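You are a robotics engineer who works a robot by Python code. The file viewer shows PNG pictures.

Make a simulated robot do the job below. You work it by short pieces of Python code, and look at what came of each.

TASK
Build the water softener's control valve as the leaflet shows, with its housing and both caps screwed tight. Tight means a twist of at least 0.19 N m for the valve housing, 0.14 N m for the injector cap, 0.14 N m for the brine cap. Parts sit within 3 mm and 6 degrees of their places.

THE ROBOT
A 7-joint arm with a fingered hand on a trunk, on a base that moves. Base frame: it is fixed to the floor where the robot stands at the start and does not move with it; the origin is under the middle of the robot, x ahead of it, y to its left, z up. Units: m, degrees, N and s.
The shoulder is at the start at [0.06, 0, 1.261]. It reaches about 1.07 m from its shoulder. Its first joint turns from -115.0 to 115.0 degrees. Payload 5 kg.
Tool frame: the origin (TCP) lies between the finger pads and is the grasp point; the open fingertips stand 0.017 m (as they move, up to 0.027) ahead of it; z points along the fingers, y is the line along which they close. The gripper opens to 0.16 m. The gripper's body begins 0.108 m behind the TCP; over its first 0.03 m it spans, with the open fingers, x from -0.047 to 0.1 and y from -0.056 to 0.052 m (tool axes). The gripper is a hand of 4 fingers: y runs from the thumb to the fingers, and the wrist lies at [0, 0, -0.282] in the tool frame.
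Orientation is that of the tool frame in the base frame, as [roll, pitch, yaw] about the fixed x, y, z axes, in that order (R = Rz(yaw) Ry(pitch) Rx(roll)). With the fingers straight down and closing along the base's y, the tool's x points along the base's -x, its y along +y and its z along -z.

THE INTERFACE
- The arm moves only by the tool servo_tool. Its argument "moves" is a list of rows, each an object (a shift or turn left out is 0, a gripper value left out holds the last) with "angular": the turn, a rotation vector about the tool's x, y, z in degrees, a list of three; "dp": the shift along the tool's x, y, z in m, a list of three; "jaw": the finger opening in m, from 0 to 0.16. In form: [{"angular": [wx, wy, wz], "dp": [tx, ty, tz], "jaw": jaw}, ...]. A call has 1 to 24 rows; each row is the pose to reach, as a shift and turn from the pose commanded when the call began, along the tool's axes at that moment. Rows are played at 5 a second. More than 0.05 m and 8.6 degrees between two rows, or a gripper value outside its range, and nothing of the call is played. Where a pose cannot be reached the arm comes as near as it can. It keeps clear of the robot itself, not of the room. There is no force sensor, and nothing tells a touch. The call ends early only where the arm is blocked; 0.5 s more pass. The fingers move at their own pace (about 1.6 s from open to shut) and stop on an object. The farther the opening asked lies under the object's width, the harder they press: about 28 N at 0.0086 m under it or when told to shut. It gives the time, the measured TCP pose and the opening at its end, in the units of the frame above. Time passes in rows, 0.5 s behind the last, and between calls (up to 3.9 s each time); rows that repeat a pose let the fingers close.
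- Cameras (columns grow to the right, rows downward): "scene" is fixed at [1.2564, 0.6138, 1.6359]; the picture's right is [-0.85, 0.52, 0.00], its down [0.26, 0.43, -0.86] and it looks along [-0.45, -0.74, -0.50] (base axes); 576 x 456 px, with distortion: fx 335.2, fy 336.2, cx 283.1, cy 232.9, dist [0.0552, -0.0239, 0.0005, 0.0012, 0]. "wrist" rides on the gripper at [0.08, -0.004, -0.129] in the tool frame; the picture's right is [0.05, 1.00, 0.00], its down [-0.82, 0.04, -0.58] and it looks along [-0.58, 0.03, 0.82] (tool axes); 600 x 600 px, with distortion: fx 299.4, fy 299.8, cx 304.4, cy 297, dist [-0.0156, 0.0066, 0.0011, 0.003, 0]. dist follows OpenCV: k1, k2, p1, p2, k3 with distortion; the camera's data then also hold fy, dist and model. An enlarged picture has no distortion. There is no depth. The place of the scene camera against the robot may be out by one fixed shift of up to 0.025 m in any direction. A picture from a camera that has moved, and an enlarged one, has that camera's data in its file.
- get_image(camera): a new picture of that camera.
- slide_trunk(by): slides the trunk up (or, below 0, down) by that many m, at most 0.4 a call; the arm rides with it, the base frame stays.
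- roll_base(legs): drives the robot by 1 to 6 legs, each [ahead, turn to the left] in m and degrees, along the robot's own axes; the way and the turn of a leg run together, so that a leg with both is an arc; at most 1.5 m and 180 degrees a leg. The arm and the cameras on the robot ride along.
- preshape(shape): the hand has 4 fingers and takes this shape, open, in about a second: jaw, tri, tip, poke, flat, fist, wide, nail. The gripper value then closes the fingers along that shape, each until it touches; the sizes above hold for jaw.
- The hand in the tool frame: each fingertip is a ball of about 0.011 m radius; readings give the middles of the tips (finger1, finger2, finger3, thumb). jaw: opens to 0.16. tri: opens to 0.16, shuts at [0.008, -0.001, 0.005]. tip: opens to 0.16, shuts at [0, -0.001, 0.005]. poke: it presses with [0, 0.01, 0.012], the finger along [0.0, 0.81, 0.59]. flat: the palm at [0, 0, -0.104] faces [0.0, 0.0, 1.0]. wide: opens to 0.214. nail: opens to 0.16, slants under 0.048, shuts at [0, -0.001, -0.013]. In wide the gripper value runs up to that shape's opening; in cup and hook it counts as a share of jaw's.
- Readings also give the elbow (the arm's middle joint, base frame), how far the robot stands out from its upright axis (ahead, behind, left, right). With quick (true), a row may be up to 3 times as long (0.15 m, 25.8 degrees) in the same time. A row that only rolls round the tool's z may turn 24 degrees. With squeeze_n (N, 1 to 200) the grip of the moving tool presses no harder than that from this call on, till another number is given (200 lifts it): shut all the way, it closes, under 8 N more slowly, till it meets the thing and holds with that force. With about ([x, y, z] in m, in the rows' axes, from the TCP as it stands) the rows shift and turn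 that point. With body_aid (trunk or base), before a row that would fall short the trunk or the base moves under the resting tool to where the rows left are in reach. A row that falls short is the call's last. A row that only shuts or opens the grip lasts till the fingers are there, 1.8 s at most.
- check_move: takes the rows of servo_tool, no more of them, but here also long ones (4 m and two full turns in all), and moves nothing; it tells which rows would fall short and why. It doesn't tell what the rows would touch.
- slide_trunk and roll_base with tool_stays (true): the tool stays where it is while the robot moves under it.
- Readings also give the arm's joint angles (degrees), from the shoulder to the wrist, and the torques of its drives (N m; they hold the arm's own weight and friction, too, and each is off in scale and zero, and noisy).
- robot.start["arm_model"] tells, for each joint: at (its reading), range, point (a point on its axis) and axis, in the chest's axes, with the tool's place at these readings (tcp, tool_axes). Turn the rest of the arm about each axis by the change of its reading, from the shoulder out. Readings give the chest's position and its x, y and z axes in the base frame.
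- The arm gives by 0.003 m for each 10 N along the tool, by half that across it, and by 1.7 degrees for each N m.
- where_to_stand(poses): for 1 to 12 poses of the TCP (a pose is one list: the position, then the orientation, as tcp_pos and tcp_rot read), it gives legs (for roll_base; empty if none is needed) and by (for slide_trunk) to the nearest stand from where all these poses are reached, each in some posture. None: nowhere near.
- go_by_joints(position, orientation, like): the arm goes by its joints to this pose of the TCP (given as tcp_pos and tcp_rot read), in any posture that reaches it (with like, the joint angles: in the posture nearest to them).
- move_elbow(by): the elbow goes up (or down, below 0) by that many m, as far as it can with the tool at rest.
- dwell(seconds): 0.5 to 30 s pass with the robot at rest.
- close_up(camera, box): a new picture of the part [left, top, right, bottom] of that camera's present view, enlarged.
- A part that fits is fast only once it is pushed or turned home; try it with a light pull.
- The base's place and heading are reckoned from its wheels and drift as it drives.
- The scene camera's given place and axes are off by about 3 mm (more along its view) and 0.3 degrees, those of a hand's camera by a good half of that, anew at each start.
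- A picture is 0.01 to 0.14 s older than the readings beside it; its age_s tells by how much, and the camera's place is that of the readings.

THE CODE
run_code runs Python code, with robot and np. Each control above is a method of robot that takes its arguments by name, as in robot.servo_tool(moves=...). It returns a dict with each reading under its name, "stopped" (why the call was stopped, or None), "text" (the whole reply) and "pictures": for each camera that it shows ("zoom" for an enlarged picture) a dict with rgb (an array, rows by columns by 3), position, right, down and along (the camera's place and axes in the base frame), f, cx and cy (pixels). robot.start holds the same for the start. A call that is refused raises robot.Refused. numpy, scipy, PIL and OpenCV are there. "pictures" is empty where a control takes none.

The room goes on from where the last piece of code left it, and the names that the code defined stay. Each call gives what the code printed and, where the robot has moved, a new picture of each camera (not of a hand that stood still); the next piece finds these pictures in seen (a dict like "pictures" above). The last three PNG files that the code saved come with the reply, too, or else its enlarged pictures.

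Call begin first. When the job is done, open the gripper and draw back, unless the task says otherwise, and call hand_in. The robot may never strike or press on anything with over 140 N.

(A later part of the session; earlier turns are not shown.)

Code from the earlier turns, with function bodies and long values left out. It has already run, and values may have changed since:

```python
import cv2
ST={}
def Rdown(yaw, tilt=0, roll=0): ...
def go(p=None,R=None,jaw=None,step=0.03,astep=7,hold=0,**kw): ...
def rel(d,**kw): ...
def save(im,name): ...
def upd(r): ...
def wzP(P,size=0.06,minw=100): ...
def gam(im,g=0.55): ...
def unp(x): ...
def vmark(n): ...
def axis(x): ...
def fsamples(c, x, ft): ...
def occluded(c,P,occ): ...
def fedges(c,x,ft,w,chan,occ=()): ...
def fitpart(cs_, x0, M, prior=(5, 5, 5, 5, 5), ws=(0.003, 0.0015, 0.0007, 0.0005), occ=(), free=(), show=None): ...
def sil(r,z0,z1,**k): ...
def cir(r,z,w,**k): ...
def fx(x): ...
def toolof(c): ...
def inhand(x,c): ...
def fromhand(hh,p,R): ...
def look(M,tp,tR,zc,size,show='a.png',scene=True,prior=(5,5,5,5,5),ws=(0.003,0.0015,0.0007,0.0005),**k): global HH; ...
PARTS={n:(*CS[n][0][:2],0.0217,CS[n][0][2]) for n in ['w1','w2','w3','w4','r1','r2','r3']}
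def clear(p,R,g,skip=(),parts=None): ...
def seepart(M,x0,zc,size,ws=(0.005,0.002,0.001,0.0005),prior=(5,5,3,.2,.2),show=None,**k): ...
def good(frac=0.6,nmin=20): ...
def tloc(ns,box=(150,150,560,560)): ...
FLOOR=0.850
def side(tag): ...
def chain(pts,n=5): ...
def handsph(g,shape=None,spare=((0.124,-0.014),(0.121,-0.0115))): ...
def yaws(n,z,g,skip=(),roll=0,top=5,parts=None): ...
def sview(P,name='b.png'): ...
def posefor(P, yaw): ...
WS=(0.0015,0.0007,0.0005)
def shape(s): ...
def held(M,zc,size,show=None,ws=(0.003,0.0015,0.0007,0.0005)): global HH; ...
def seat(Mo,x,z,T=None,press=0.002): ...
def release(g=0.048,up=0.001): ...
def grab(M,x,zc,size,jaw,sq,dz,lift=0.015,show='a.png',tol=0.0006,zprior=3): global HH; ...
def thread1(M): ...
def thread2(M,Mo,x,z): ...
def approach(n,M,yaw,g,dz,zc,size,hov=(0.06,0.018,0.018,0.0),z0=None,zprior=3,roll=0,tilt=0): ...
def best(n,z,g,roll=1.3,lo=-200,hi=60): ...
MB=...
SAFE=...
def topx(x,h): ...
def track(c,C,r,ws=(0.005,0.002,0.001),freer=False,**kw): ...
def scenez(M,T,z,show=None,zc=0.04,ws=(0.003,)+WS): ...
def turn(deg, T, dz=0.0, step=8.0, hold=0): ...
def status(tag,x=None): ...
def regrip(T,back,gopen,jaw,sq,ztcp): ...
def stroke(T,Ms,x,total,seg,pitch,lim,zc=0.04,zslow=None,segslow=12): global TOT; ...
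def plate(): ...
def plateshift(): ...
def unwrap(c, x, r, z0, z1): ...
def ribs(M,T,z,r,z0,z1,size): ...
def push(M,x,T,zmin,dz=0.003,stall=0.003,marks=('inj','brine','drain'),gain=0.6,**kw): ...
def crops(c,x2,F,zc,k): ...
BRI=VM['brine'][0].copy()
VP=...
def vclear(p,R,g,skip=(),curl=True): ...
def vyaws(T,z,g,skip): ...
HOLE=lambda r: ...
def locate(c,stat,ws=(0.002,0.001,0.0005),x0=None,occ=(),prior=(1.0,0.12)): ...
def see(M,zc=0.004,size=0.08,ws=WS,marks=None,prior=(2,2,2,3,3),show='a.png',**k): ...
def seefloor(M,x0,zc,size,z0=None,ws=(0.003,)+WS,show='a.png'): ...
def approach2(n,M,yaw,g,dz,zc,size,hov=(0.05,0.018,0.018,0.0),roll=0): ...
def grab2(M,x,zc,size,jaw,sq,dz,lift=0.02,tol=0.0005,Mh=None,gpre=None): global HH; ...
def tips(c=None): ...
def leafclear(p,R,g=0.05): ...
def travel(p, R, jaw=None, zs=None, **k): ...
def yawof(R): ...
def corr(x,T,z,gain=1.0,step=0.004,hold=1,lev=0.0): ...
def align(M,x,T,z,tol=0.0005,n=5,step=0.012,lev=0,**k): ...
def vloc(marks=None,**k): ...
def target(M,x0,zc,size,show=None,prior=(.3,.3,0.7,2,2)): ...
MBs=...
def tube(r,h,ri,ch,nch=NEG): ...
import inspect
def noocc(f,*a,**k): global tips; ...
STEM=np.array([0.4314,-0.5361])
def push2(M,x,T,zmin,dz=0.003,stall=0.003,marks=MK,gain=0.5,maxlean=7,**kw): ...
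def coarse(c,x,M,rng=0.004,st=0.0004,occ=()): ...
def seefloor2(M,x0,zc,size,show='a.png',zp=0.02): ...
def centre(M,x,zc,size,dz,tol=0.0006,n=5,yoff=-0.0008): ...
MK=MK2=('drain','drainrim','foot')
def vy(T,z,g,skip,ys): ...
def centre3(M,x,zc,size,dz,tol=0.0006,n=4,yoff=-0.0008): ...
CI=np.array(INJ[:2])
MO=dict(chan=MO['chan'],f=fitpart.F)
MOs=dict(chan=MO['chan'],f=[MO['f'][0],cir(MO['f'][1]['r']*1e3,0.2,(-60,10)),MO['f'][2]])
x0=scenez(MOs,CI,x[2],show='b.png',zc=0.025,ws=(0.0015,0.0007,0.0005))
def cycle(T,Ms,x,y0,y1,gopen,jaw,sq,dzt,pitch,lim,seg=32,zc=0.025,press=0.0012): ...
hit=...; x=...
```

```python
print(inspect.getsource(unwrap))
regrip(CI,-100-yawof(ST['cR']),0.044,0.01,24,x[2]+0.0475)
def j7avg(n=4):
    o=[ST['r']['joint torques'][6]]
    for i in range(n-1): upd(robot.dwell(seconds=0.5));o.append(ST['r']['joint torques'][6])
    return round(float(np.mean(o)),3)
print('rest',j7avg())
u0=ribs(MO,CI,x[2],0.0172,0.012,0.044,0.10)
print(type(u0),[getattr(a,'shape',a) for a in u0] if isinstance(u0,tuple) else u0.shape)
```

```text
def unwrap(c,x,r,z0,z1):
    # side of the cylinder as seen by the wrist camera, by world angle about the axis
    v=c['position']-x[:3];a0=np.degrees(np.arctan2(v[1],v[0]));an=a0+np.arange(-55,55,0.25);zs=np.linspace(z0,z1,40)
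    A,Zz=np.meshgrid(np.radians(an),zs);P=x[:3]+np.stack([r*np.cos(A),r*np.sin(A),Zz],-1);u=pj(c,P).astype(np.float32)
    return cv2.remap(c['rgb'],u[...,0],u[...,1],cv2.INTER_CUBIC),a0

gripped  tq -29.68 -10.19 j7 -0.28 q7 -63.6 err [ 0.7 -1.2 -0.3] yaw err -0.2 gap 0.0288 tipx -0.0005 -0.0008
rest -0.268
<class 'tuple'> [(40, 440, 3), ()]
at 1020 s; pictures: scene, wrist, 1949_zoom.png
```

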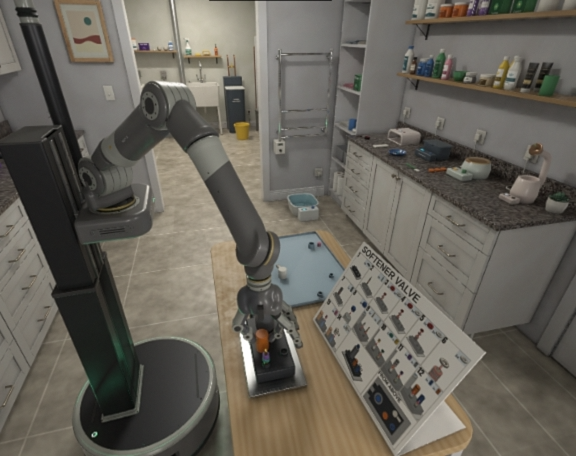

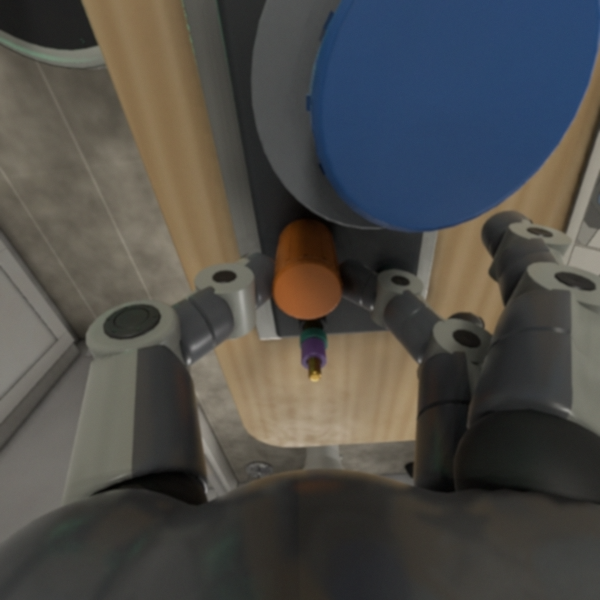

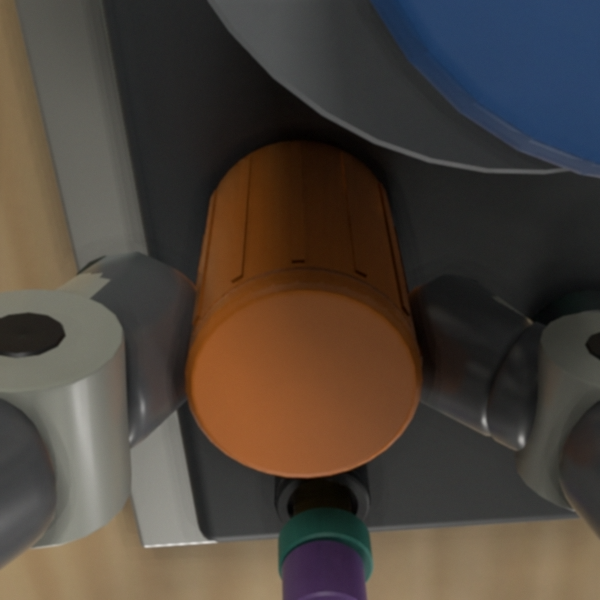

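```python
def strip(M,T,z,r,z0,z1,size):
    im,a0=ribs(M,T,z,r,z0,z1,size);return im,a0
def stack(S,name):
    lo=min(a for _,a in S)-55;hi=max(a for _,a in S)+55;Wd=int((hi-lo)*4)+2;rows=[]
    for im,a in S:
        row=np.zeros((42,Wd,3),np.uint8);o=int(round((a-55-lo)*4));g=im.astype(float).sum(2);g=g/ (cv2.GaussianBlur(g,(0,0),8)+1);g=np.clip((g-0.7)/0.5,0,1)*255
        row[:40,o:o+440]=g[::-1,:,None].astype(np.uint8);rows.append(row)
    save(cv2.resize(np.vstack(rows),None,fx=2,fy=1.5),name)
S=[strip(MO,CI,x[2],0.0172,0.034,0.051,0.10)]
for i in range(10):
    turn(4,CI);j=j7avg(3);S.append(strip(MO,CI,x[2],0.0172,0.034,0.051,0.10))
    print(4*(i+1),'j7',j,'yaw err',(ST['R']*ST['cR'].inv()).as_rotvec(degrees=True)[2].round(1),'gap',ST['r']['finger_gap'],'tipx',ST['r']['fingertips'][1][0],ST['r']['fingertips'][3][0])
    if j>0.03: break
stack(S,'a.png')
```

```text
4 j7 -0.1 yaw err 0.2 gap 0.0284 tipx -0.0005 0.0003
8 j7 -0.08 yaw err 0.5 gap 0.0283 tipx -0.0004 0.0002
12 j7 -0.08 yaw err 0.6 gap 0.0283 tipx 0.0001 0.0002
16 j7 -0.02 yaw err 0.6 gap 0.0281 tipx 0.0001 -0.0002
20 j7 0.08 yaw err 0.6 gap 0.0278 tipx -0.0003 -0.0002
at 1028 s; pictures: scene, wrist, a.png
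```

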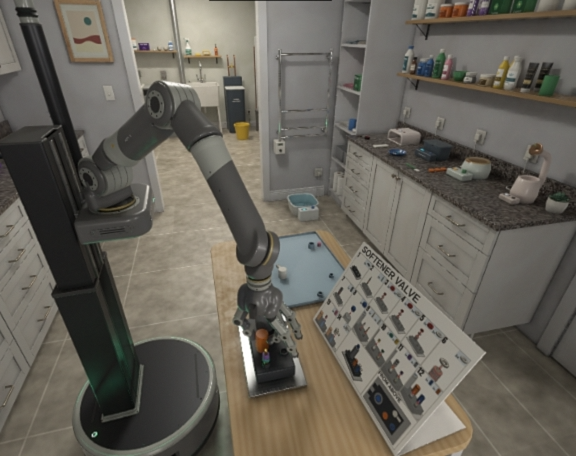

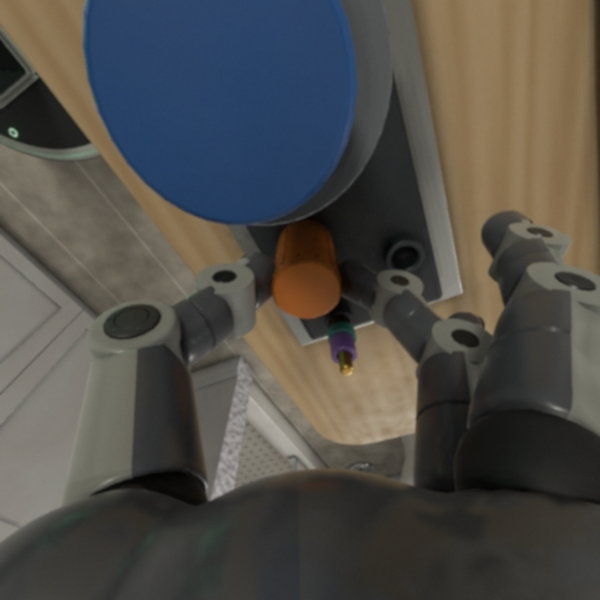

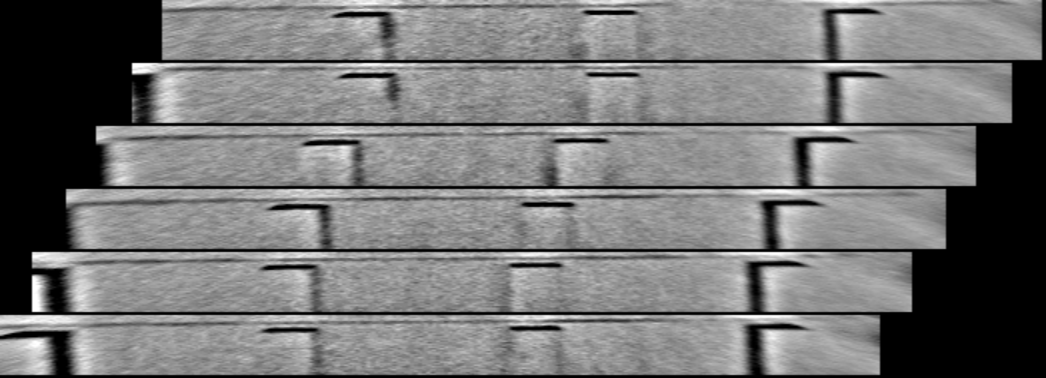

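```python
go(jaw=0.047,hold=2);rel((0,0,0.035),step=0.008)
vloc(MK)
xo=target(MO,np.r_[CI,0.8915,0,0],0.025,0.11,show='a.png',prior=(1,1,1,1.5,1.5))
VP['throat']=(CI[0],CI[1],0.0178,0.946)
go(np.r_[ST['cp'][:2],SAFE],step=0.03)
print('plate shift px',plateshift())
for z in (0.948,0.938):
    for g in (0.028,0.042): vy(BRI,z,g,('stem','brine','teal'),range(10,-331,-15))
yaws('bcap',FLOOR+0.047,0.044)
```

```text
target (433.9,-477.3,891.8) lean (0.2,-0.7) w0:24/31 w1:22/23 w2:60/60 s0:31/31 s1:14/20 s2:60/60
plate shift px [-0.1  0.1 -0.1 -0.1]
0.948 0.028 10:-13h -5:-12h -20:-13h -35:-12h -50:13t -65:22t -80:29t -95:32t -110:25t -125:18t -140:10t -155:4t -170:-1t -185:-2t -200:0t -215:6t -230:13t -245:20t -260:27t -275:34t -290:27t -305:20t -320:9t
0.948 0.042 10:-13h -5:-12h -20:-13h -35:-12h -50:13t -65:23t -80:31t -95:35t -110:27t -125:18t -140:8t -155:-0t -170:-7t -185:-8t -200:-5t -215:3t -230:12t -245:21t -260:29t -275:34d -290:29t -305:20t -320:9t
0.938 0.028 10:-13h -5:-12h -20:-13h -35:-12h -50:9t -65:22t -80:28d -95:31d -110:25t -125:17t -140:8t -155:-0t -170:-6t -185:-8t -200:-4t -215:2t -230:11t -245:20t -260:25d -275:28d -290:27t -305:19t -320:5t
0.938 0.042 10:-13t -5:-13t -20:-13h -35:-12h -50:9t -65:22d -80:23d -95:28d -110:27t -125:18t -140:7t -155:-3t -170:-11t -185:-12t -200:-9t -215:0t -230:11t -245:19d -260:21d -275:26d -290:29t -305:19t -320:5t
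bcap 34:31.0(rim) -28:30.6(rim) -216:29.5(rim) -146:28.1(rim)
at 1033 s; pictures: scene, wrist, a.png
```

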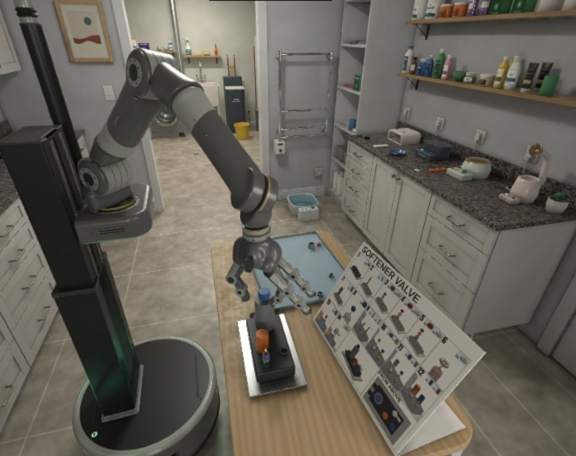

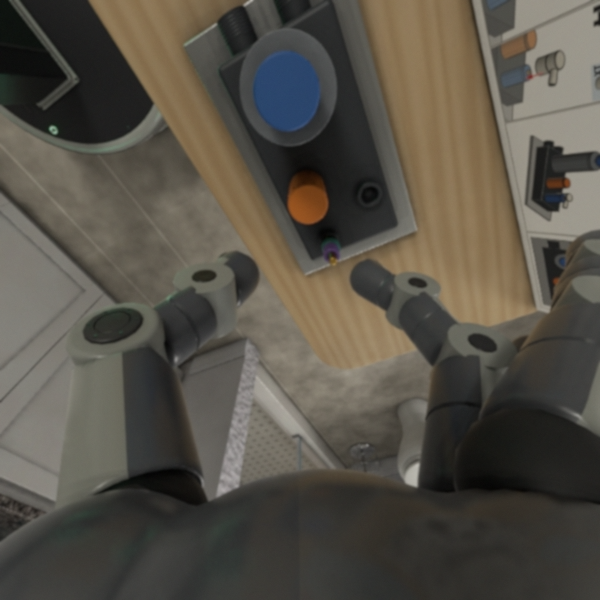

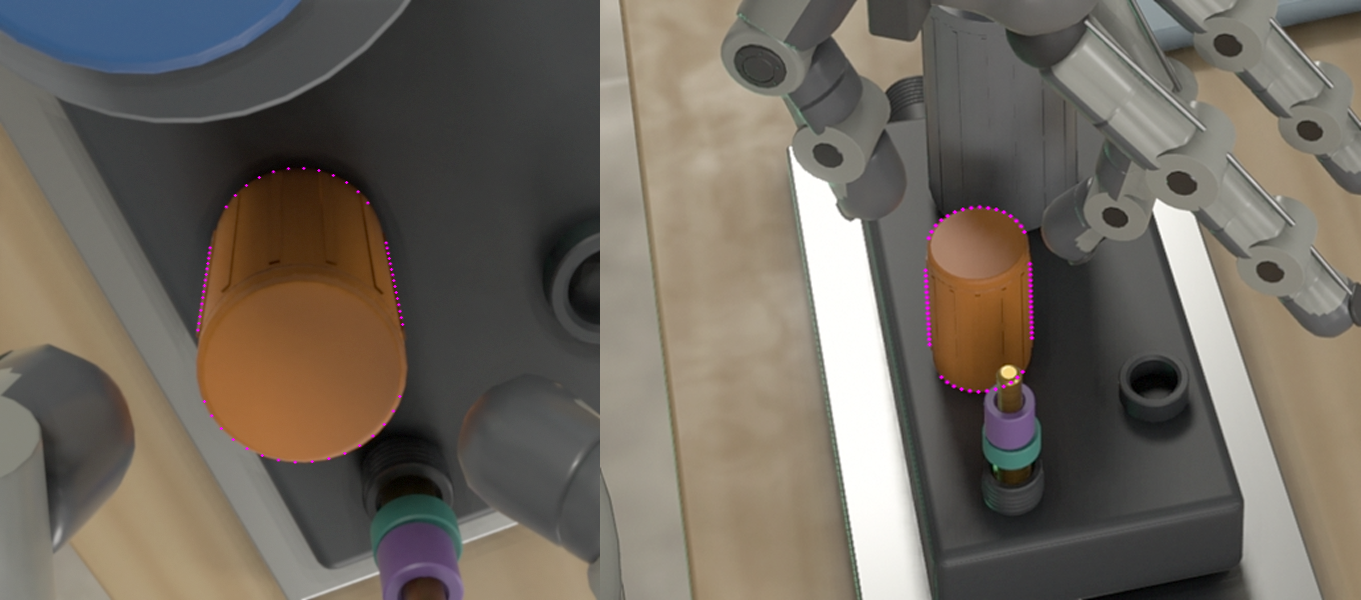

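```python
R=Rdown(-130);K=np.r_[np.array(PARTS['bcap'][:2]),FLOOR]
print(clear(K+[0,0,0.046],R,0.046,('bcap',)))
travel(K+[0,0,0.046+0.05],R,jaw=0.045)
x=seepart(MB,np.r_[K-(ST['p']-ST['cp'])*0.8,0,0],0.03,0.10,prior=(5,5,0.5,.1,.1),show=None);print(fx(x),fitpart.q)
assert good(0.4)
K=np.r_[x[:2]+(ST['p']-ST['cp'])[:2]*0.8,FLOOR]
go(K+[0,0,0.046+0.022],step=0.01)
x=seefloor(MB,K-(ST['p']-ST['cp'])*0.8,0.03,0.10,ws=(0.004,0.002,0.001,0.0005));print(fx(x),fitpart.q,K)
```

```text
(0.021468329578952713, 'rim')
(534.5,73.8,853.3) lean (0.2,0.1) w0:31/31 w1:58/59 w2:22/23 w3:58/72
(533.6,72.7,849.8) lean (0.0,0.0) w0:31/31 w1:30/59 w2:23/23 w3:33/72 [0.53352509 0.07512839 0.85      ]
at 1039 s; pictures: scene, wrist, a.png
```

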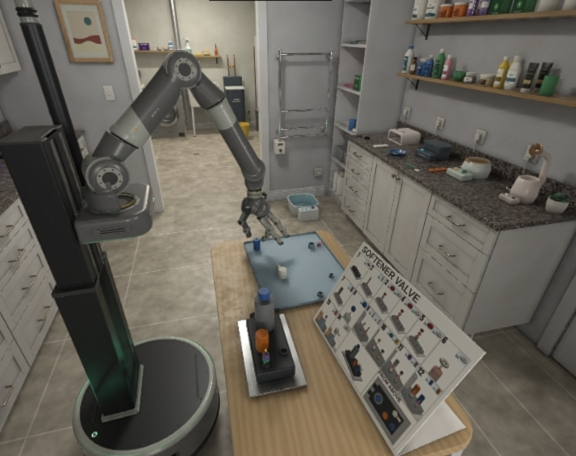

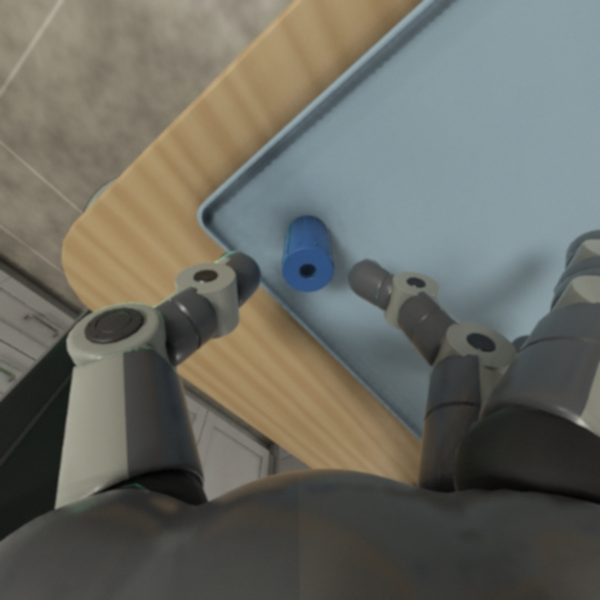

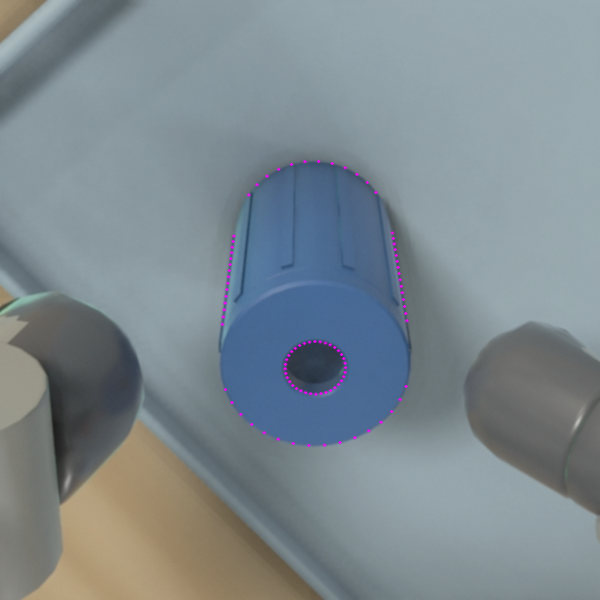

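```python
K=np.r_[(K[:2]+x[:2])/2,FLOOR]
go(K+[0,0,0.0465],step=0.007)
x=centre3(MB,np.r_[K,0,0],0.03,0.10,0.0465)
r=go(jaw=0.017,hold=2,squeeze_n=8);print(r['finger_gap'],r['fingertips'])
x=seepart(MB,x,0.03,0.10,prior=(3,3,1,3,3),ws=(0.002,)+WS);print('closed',fx(x),fitpart.q);HH=inhand(x,seepart.c)
rel((0,0,0.02),step=0.005,hold=1)
x=held(MB,0.03,0.10,show='a.png',ws=(0.002,)+WS)
```

```text
centre (534.5,74.7,851.7) lean (0.0,0.0) w0:31/31 w1:55/56 w2:3/23 w3:59/72 off [1.5 0.2 1.7]
centre (534.6,74.4,851.0) lean (0.0,0.0) w0:31/31 w1:36/58 w2:13/23 w3:48/72 off [ 0.6 -0.2  1. ]
centre (534.6,74.4,851.0) lean (0.0,0.0) w0:31/31 w1:55/58 w2:22/23 w3:41/72 off [ 0.1 -0.   1. ]
0.0252 [[0.03, 0.1067, -0.0005], [-0.0005, 0.0218, 0.0059], [-0.0297, 0.1026, 0.0007], [-0.0008, -0.0248, 0.0042]]
closed (534.4,74.6,852.9) lean (0.7,0.4) w0:31/31 w1:29/32 w2:23/23 w3:64/72
held (534.3,74.6,872.8) lean (0.7,0.4) w0:31/31 w1:33/35 w2:23/23 w3:72/72 hand [-0.  -1.  43.7] gap 0.0252 spare [0.0305, 0.0945, 0.0038]
at 1043 s; pictures: scene, wrist, a.png
```

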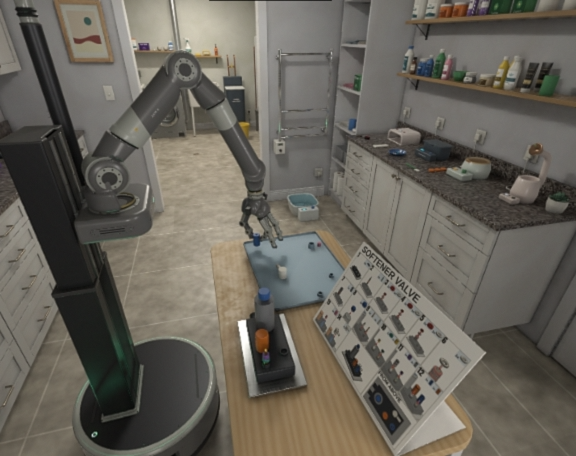

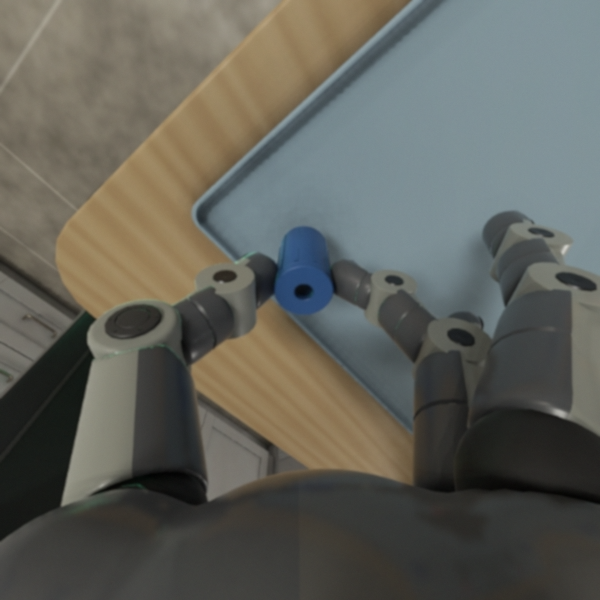

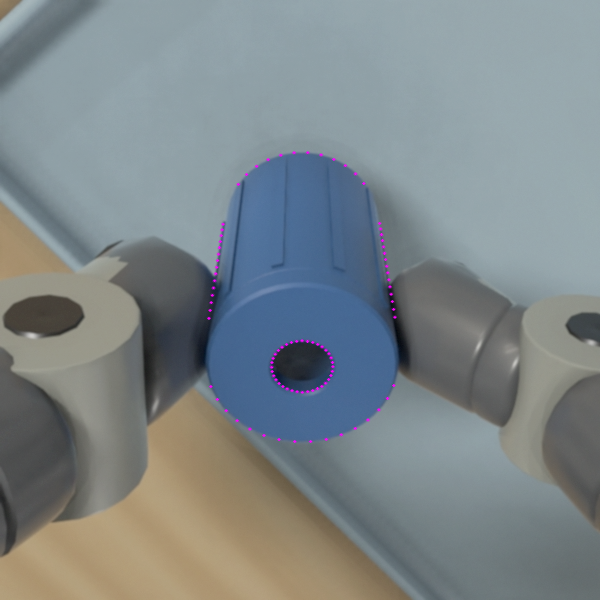

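```python
PARTS.pop('bcap')
CB=np.array(BRI[:2])
HH[2]+=0.002;HH[0]-=0.001
P,R=posefor(np.r_[CB,0.962],-122)
travel(P,R,zs=1.115)
kw=dict(zc=0.022,size=0.10,marks=MK,prior=(2,2,2,2,2),ws=(0.003,0.0015,0.0007,0.0005))
x=see(MB,**kw)
xx=fitpart(look.cs,x,MB,occ=tips(look.cs[0]),prior=(2,2,2,2,2),ws=(0.001,0.0007,0.0005),free=[(0,'r'),(2,'r'),((0,3),'z'),(1,'r'),(3,'r')],show='a.png')
print(fx(xx),fitpart.q,fitpart.y[5:]);FB=fitpart.F
xs=target(dict(chan=MBs['chan'],f=[sil(3.95,46,53,cam='scene'),MBs['f'][1]]),np.r_[STEM[:2],0.8922,0,0],0.045,0.06,show='b.png',prior=(.2,.2,.5,2,2));print(xs[:3]+axis(xs)*0.055)
```

```text
part (432.6,-534.7,962.3) lean (0.2,-0.5) w0:31/31 w1:33/37 w2:11/13 w3:70/72 s0:28/29 s1:26/37 s2:15/23 | hand [-0.2 -1.1 44.5]
    arm [ 0.6  0.8 -0.9] read [0.7 2.8 0.5] {'drain': [71, 72], 'drainrim': [27, 33], 'foot': [16, 19]} tq [-28.53, -9.74] gap 0.0249
(432.7,-534.4,961.1) lean (-0.0,-0.9) w0:31/31 w1:37/37 w2:10/13 w3:70/72 s0:29/29 s1:29/38 s2:19/23 [ 0.19218699 -0.34800494  0.94275968 -0.00758314  0.0545272 ]
target (431.4,-536.1,892.0) lean (-0.3,-3.0) s0:14/16 s1:20/28
[ 0.43107545 -0.53905111  0.94692285]
at 1050 s; pictures: scene, wrist, a.png, b.png
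```

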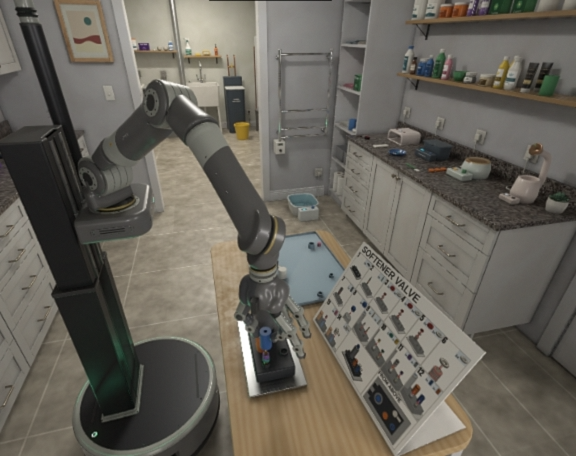

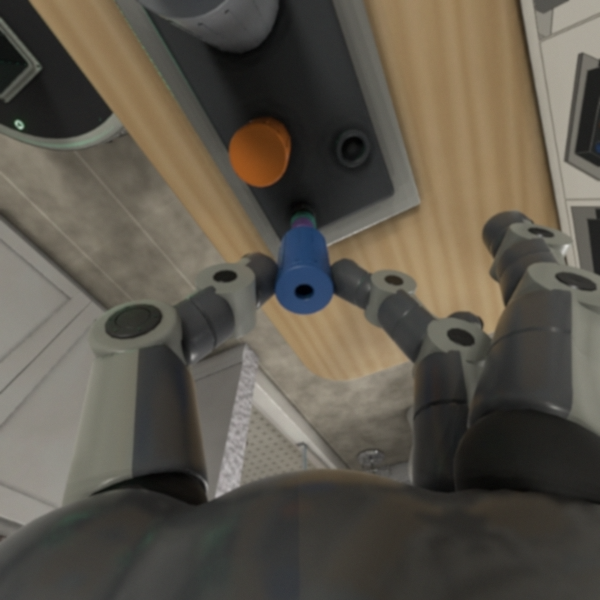

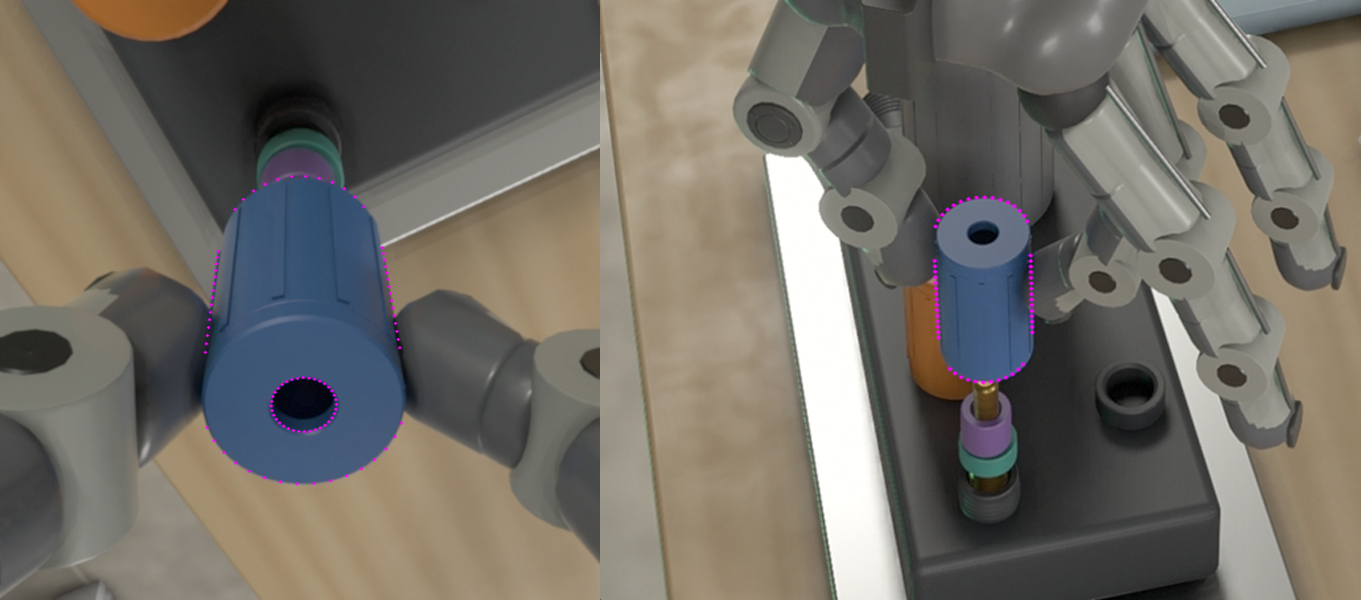

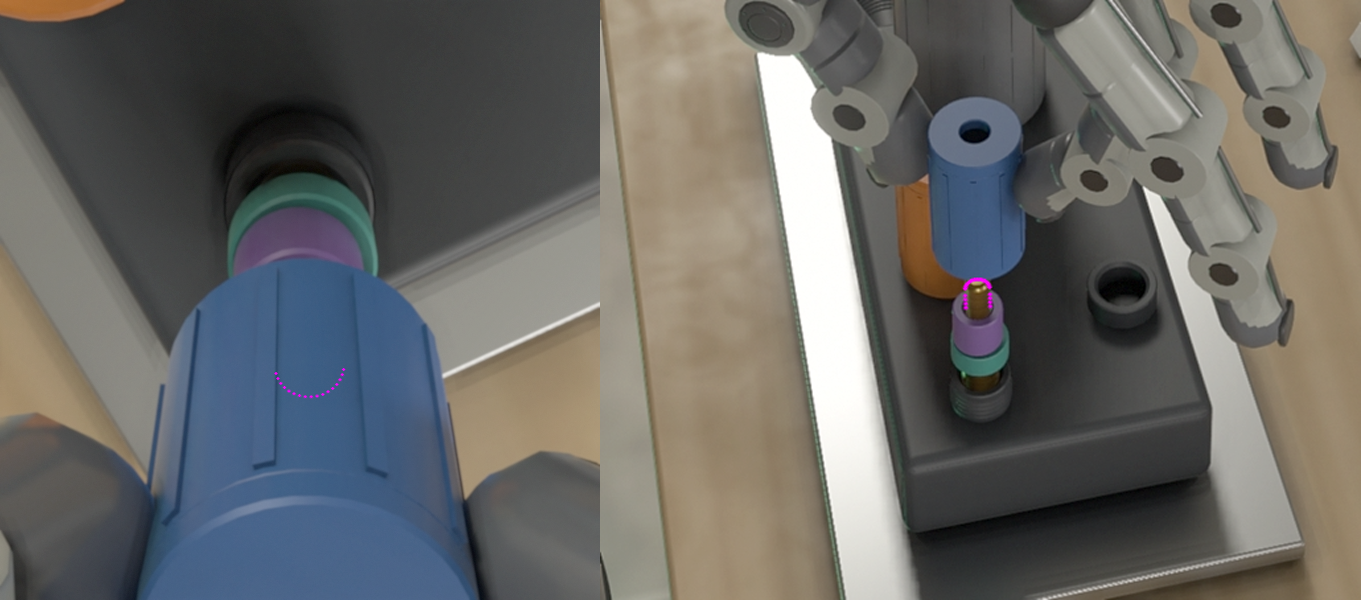

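```python
MBc=dict(chan=MB['chan'],f=FB);HH=inhand(xx,look.cs[0]);x=xx
kw=dict(zc=0.022,size=0.10,marks=MK,prior=(1,1,1,1.5,1.5),ws=(0.0015,0.0007,0.0005))
CB=np.array([0.4315,-0.5361])
x=align(MBc,x,CB,0.952,tol=0.001,n=3,step=0.006,lev=0.6,**kw)
x=align(MBc,x,CB,0.939,tol=0.0007,n=5,step=0.006,**kw)
assert np.linalg.norm(x[:2]-CB)<0.001
x=push2(MBc,x,CB,0.926,dz=0.0045,stall=0.0025,gain=0.6,maxlean=4,**kw)
```

```text
part (432.5,-535.1,953.3) lean (-0.2,-0.5) w0:31/31 w1:18/38 w2:13/13 w3:68/72 s0:13/27 s1:11/37 s2:17/23 | hand [-0.3 -1.  46.4]
    arm [1.3 1.6 1.2] read [ 1.1  1.3 -0.4] {'drain': [72, 72], 'drainrim': [32, 33], 'foot': [15, 18]} tq [-29.2, -9.72] gap 0.0249
part (431.0,-537.0,952.8) lean (-0.1,-0.5) w0:31/31 w1:20/38 w2:13/14 w3:70/72 s0:13/28 s1:27/37 s2:18/23 | hand [-0.3 -1.1 46.4]
    arm [0.7 0.5 1.8] read [1.7 0.2 1.7] {'drain': [72, 72], 'drainrim': [28, 33], 'foot': [13, 17]} tq [-28.08, -10.28] gap 0.0249
part (431.2,-537.7,938.2) lean (-0.1,-0.4) w0:31/31 w1:22/39 w2:12/17 w3:70/72 s0:14/29 s1:33/37 s2:9/12 | hand [-0.2 -1.1 46. ]
    arm [ 0.4 -1.   0.8] read [ 0.2 -0.5 -0.9] {'drain': [72, 72], 'drainrim': [27, 33], 'foot': [14, 16]} tq [-29.56, -9.6] gap 0.0249
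part (430.6,-536.4,939.1) lean (-0.0,-0.4) w0:31/31 w1:23/39 w2:13/21 w3:69/72 s0:13/29 s1:31/37 s2:7/12 | hand [-0.2 -1.1 46.1]
    arm [-0.4 -0.9  1. ] read [ 0.7 -0.3  1.5] {'drain': [72, 72], 'drainrim': [31, 33], 'foot': [13, 16]} tq [-28.74, -9.55] gap 0.0249
part (431.1,-535.8,939.7) lean (-0.0,-0.4) w0:31/31 w1:22/38 w2:20/23 w3:70/72 s0:16/31 s1:29/37 s2:7/12 | hand [-0.2 -1.1 46.1]
    arm [-0.6 -0.5  1.7] read [-0.2 -0.3  1.7] {'drain': [72, 72], 'drainrim': [28, 33], 'foot': [14, 17]} tq [-28.23, -10.07] gap 0.0249
part (430.7,-535.8,934.5) lean (0.1,-0.3) w0:31/31 w1:22/38 w2:19/23 w3:68/72 s0:16/29 s1:35/37 s2:10/13 | hand [-0.3 -1.2 46. ]
    arm [-1.1 -0.3  0.8] read [ 0.5 -0.1  0.1] {'drain': [72, 72], 'drainrim': [29, 33], 'foot': [12, 16]} tq [-29.59, -10.01] gap 0.0249
part (431.7,-536.7,929.3) lean (-0.1,-0.3) w0:31/31 w1:21/38 w2:17/23 w3:70/72 s0:16/28 s1:30/37 s2:21/23 | hand [-0.5 -1.  46.4]
    arm [-0.7 -0.8  0.5] read [-0.3 -0.3 -0.2] {'drain': [72, 72], 'drainrim': [29, 33], 'foot': [14, 16]} tq [-28.74, -10.05] gap 0.0249
part (432.0,-536.8,923.7) lean (-0.0,-0.4) w0:31/31 w1:21/38 w2:20/23 w3:68/72 s0:26/29 s1:35/37 s2:21/23 | hand [-0.3 -1.1 46.2]
    arm [-0.2 -1.5 -0.8] read [ 0.4 -0.7 -0.7] {'drain': [72, 72], 'drainrim': [32, 33], 'foot': [14, 15]} tq [-28.93, -9.35] gap 0.0249
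part (431.9,-534.9,918.7) lean (-0.0,-0.4) w0:31/31 w1:21/38 w2:19/23 w3:71/72 s0:25/30 s1:32/37 s2:22/23 | hand [-0.3 -1.1 46.2]
    arm [-0.1 -0.  -1.2] read [ 0.4  1.  -1.2] {'drain': [72, 72], 'drainrim': [27, 33], 'foot': [14, 15]} tq [-28.48, -10.11] gap 0.0249
asked z 921.7
at 1056 s; pictures: scene, wrist, a.png
```

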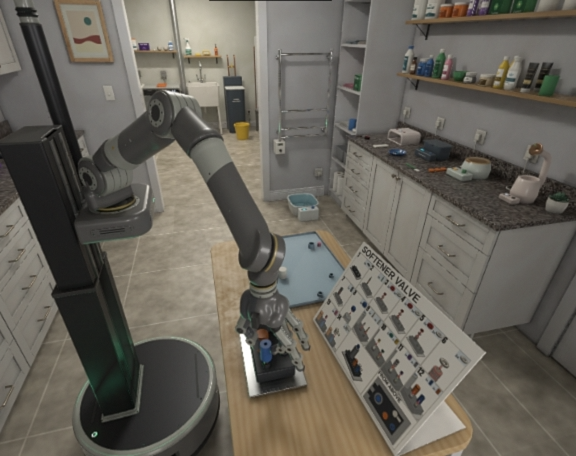

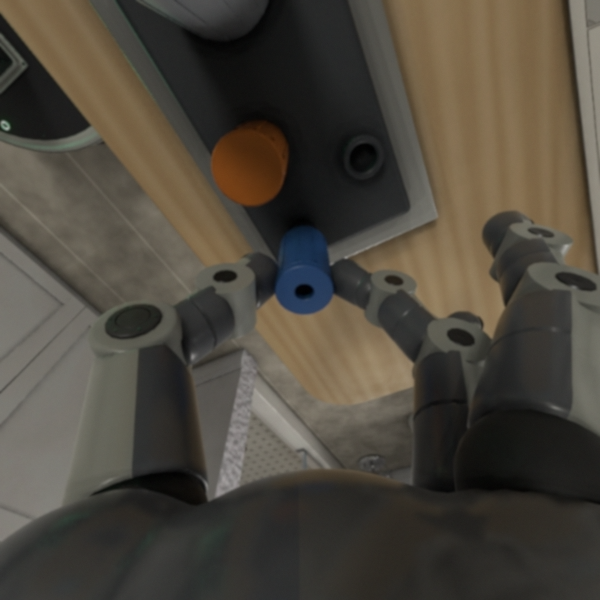

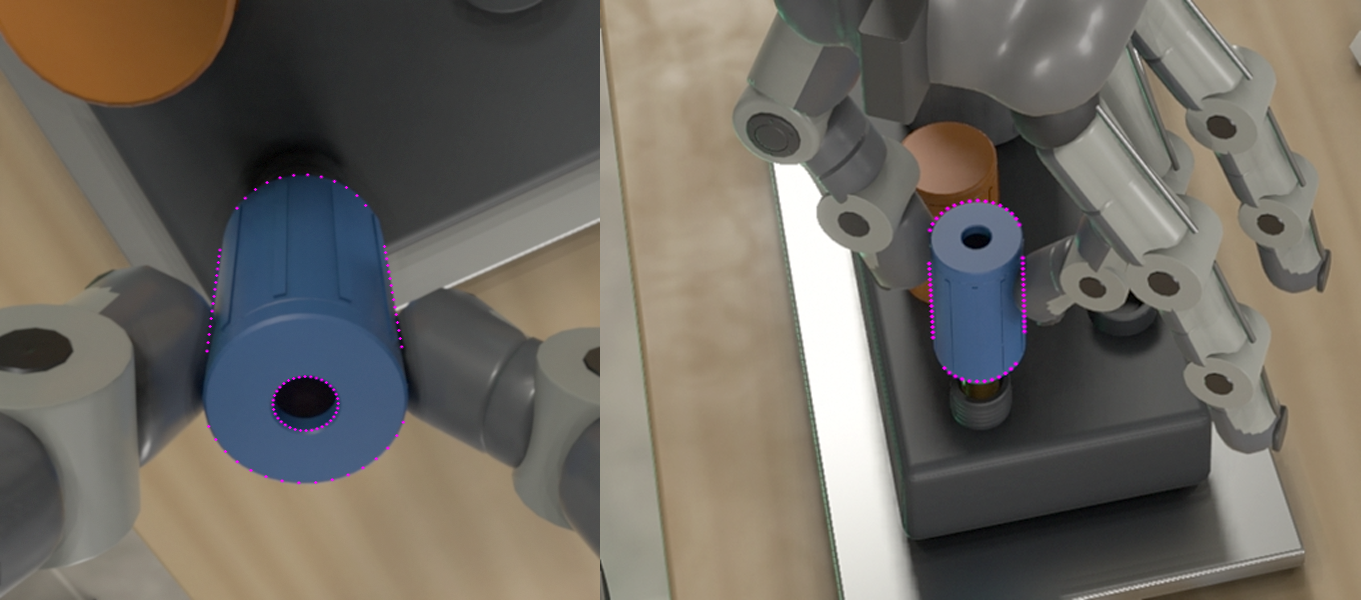

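```python
CB=np.array(BRI[:2])
x=push2(MBc,x,CB,0.909,dz=0.0045,stall=0.003,gain=0.6,maxlean=4,**kw)
assert x[2]<0.911
x=push2(MBc,x,CB,0.895,dz=0.0025,stall=0.0025,gain=0.5,maxlean=4,**kw);status('set',x)
```

```text
part (432.1,-535.3,914.8) lean (-0.0,-0.4) w0:31/31 w1:20/36 w2:11/15 w3:68/72 s0:27/30 s1:35/37 s2:23/23 | hand [-0.3 -1.1 46.2]
    arm [ 0.3  0.3 -0.6] read [ 1.5  0.9 -0.2] {'drain': [72, 72], 'drainrim': [26, 33], 'foot': [14, 15]} tq [-29.05, -9.6] gap 0.0244
part (430.9,-536.8,909.4) lean (0.2,-0.6) w0:31/31 w1:22/37 w2:9/13 w3:69/72 s0:20/30 s1:29/37 s2:19/23 | hand [-0.3 -1.1 46.4]
    arm [-0.6 -0.6 -1.5] read [-0.6 -1.3 -0.7] {'drain': [72, 72], 'drainrim': [28, 33], 'foot': [12, 14]} tq [-29.01, -9.68] gap 0.0245
part (431.6,-535.8,906.2) lean (0.2,-0.6) w0:31/31 w1:21/32 w2:9/12 w3:68/72 s0:30/31 s1:34/37 s2:23/23 | hand [-0.4 -1.1 46.4]
    arm [-0.3  0.  -0. ] read [ 0.8  0.7 -0.9] {'drain': [72, 72], 'drainrim': [25, 33], 'foot': [11, 14]} tq [-29.29, -9.28] gap 0.0245
asked z 905.2
part (432.2,-536.3,902.9) lean (0.3,-0.5) w0:31/31 w1:23/35 w2:3/8 w3:69/72 s0:30/30 s1:36/37 s2:23/23 | hand [-0.4 -1.2 46.2]
    arm [ 0.3 -0.3 -1. ] read [-1.1 -0.7 -0.4] {'drain': [72, 72], 'drainrim': [26, 33], 'foot': [12, 13]} tq [-29.44, -9.2] gap 0.0245
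part (431.5,-536.9,901.1) lean (0.3,-0.4) w0:31/31 w1:21/34 w2:0/9 w3:68/72 s0:31/31 s1:34/37 s2:23/23 | hand [-0.5 -1.1 46.3]
    arm [-0.1 -0.8 -0.3] read [ 0.3  0.5 -0.3] {'drain': [72, 72], 'drainrim': [27, 33], 'foot': [11, 13]} tq [-29.36, -9.61] gap 0.0245
part (431.3,-536.1,896.9) lean (0.4,0.5) w0:31/31 w1:19/27 w2:0/6 w3:72/72 s0:27/27 s1:35/37 s2:23/23 | hand [-1.  -1.1 46.4]
    arm [-0.2  0.  -2. ] read [-0.6  0.1 -0.5] {'drain': [72, 72], 'drainrim': [30, 33], 'foot': [12, 13]} tq [-30.65, -10.1] gap 0.0244
part (431.3,-536.1,896.8) lean (0.4,0.4) w0:31/31 w1:20/26 w2:0/7 w3:71/72 s0:30/30 s1:35/37 s2:23/23 | hand [-0.9 -1.1 46.2]
    arm [-0.3 -0.   0.3] read [-0.8  0.2  1.5] {'drain': [72, 72], 'drainrim': [25, 33], 'foot': [12, 13]} tq [-28.5, -9.76] gap 0.0244
part (431.3,-536.2,896.8) lean (0.5,0.5) w0:31/31 w1:20/22 w2:0/6 w3:72/72 s0:31/31 s1:35/35 s2:23/23 | hand [-0.9 -1.4 45.5]
    arm [-0.2 -0.1  2.1] read [-0.2  1.2  3.1] {'drain': [72, 72], 'drainrim': [27, 33], 'foot': [11, 13]} tq [-26.32, -9.4] gap 0.0245
asked z 893.7
set (431.3,-536.2,896.8) lean (0.5,0.5) w0:31/31 w1:20/22 w2:0/6 w3:72/72 s0:31/31 s1:35/35 s2:23/23 tq -26.32 -9.4 j7 -0.21 q7 -53.3 err [-0.2  1.2  3.1] yaw err -0.1 gap 0.0245 tipx 0.0002 -0.0008
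at 1060 s; pictures: scene, wrist, a.png
```

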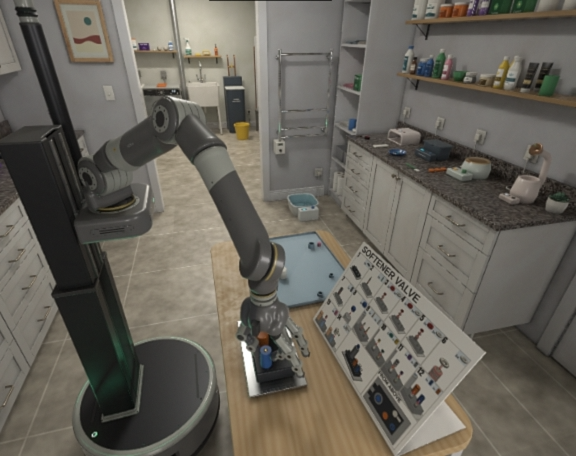

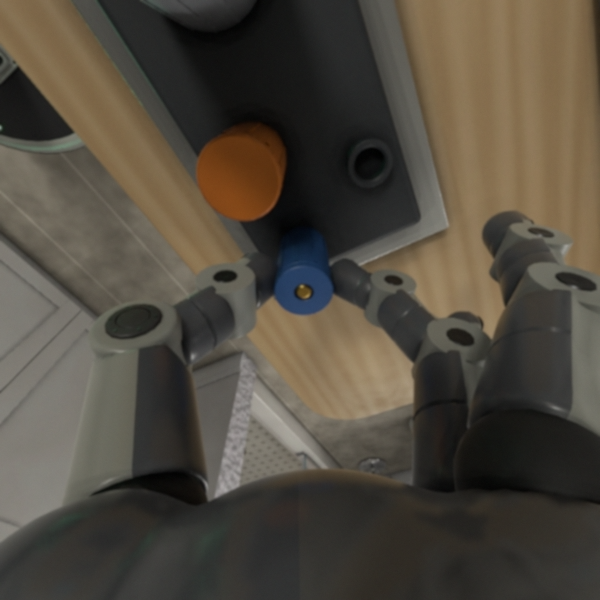

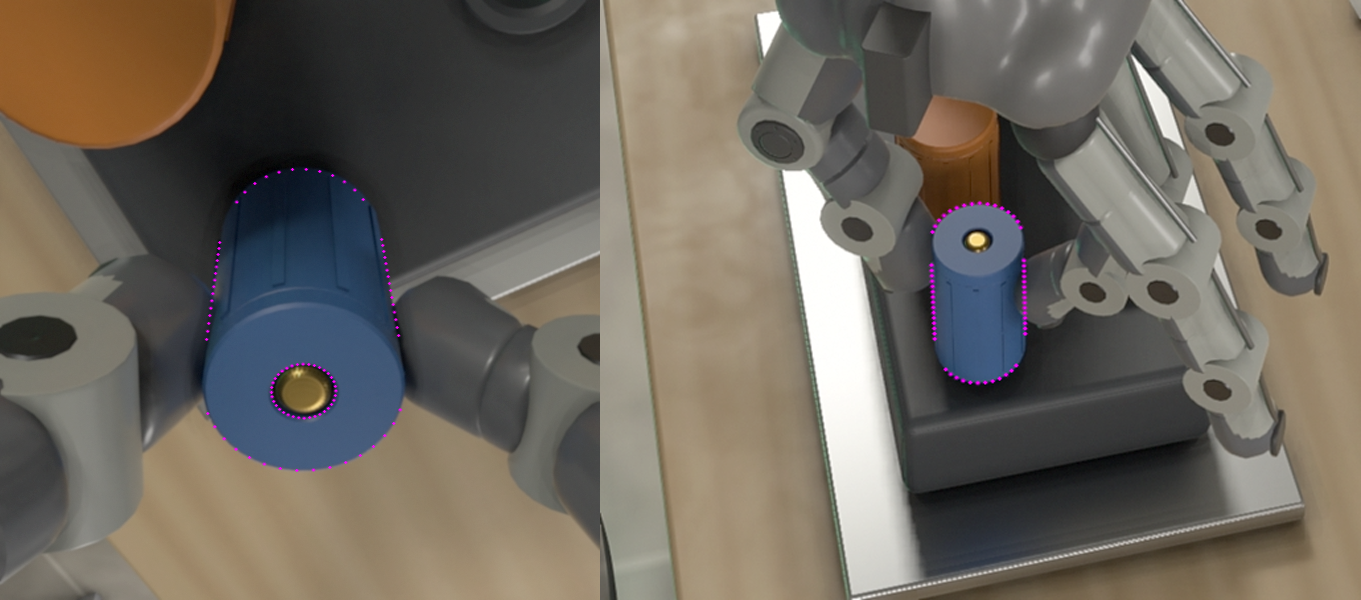

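```python
TOT=0
MBs_=dict(chan=MBc['chan'],f=MBc['f'][:3])
x0=scenez(MBs_,CB,x[2],zc=0.025,ws=(0.0015,0.0007,0.0005));print('start',fx(x0),fitpart.q, yawof(ST['cR']))
x,done,hit=stroke(CB,MBs_,x0,14,14,0.002,0.0,zc=0.025)
for i in range(3):
    x,done,hit=cycle(CB,MBs_,x,-57,-135,0.040,0.015,12,0.0465,0.002,-0.12,seg=39,press=0.001)
    if hit: break
print(yawof(ST['cR']))
```

```text
start (431.4,-536.2,897.0) lean (0.5,0.0) s0:30/30 s1:35/37 s2:23/23 -121.9951086302696
14 z 897.0 j7 -0.23 err [-0.3  1.2  2.8] gap 0.0249
gripped  tq -30.33 -9.76 j7 -0.26 q7 -106.2 err [ 0.2 -0.3 -1. ] yaw err -0.2 gap 0.0256 tipx 0.0002 0.0005
53 z 896.7 j7 -0.25 err [0.5 0.1 2.6] gap 0.0253
92 z 896.6 j7 -0.2 err [-0.4  0.4  0.8] gap 0.025
gripped  tq -30.37 -10.36 j7 -0.22 q7 -106.5 err [ 0.2 -0.4 -1. ] yaw err 0.0 gap 0.027 tipx 0.0006 -0.0003
131 z 896.2 j7 -0.24 err [ 0.7 -1.  -0.1] gap 0.0267
170 z 896.1 j7 -0.22 err [ 0.5 -0.8  0.2] gap 0.0269
gripped  tq -30.04 -9.62 j7 -0.27 q7 -106.2 err [ 0.7 -1.5 -1.5] yaw err -0.1 gap 0.0268 tipx 0.0002 -0.0009
209 z 895.9 j7 -0.2 err [-0.9 -0.8  0.7] gap 0.0266
248 z 895.6 j7 -0.22 err [-0.5  0.8  0.6] gap 0.0254
-135.0
at 1090 s; pictures: scene, wrist, a.png
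```

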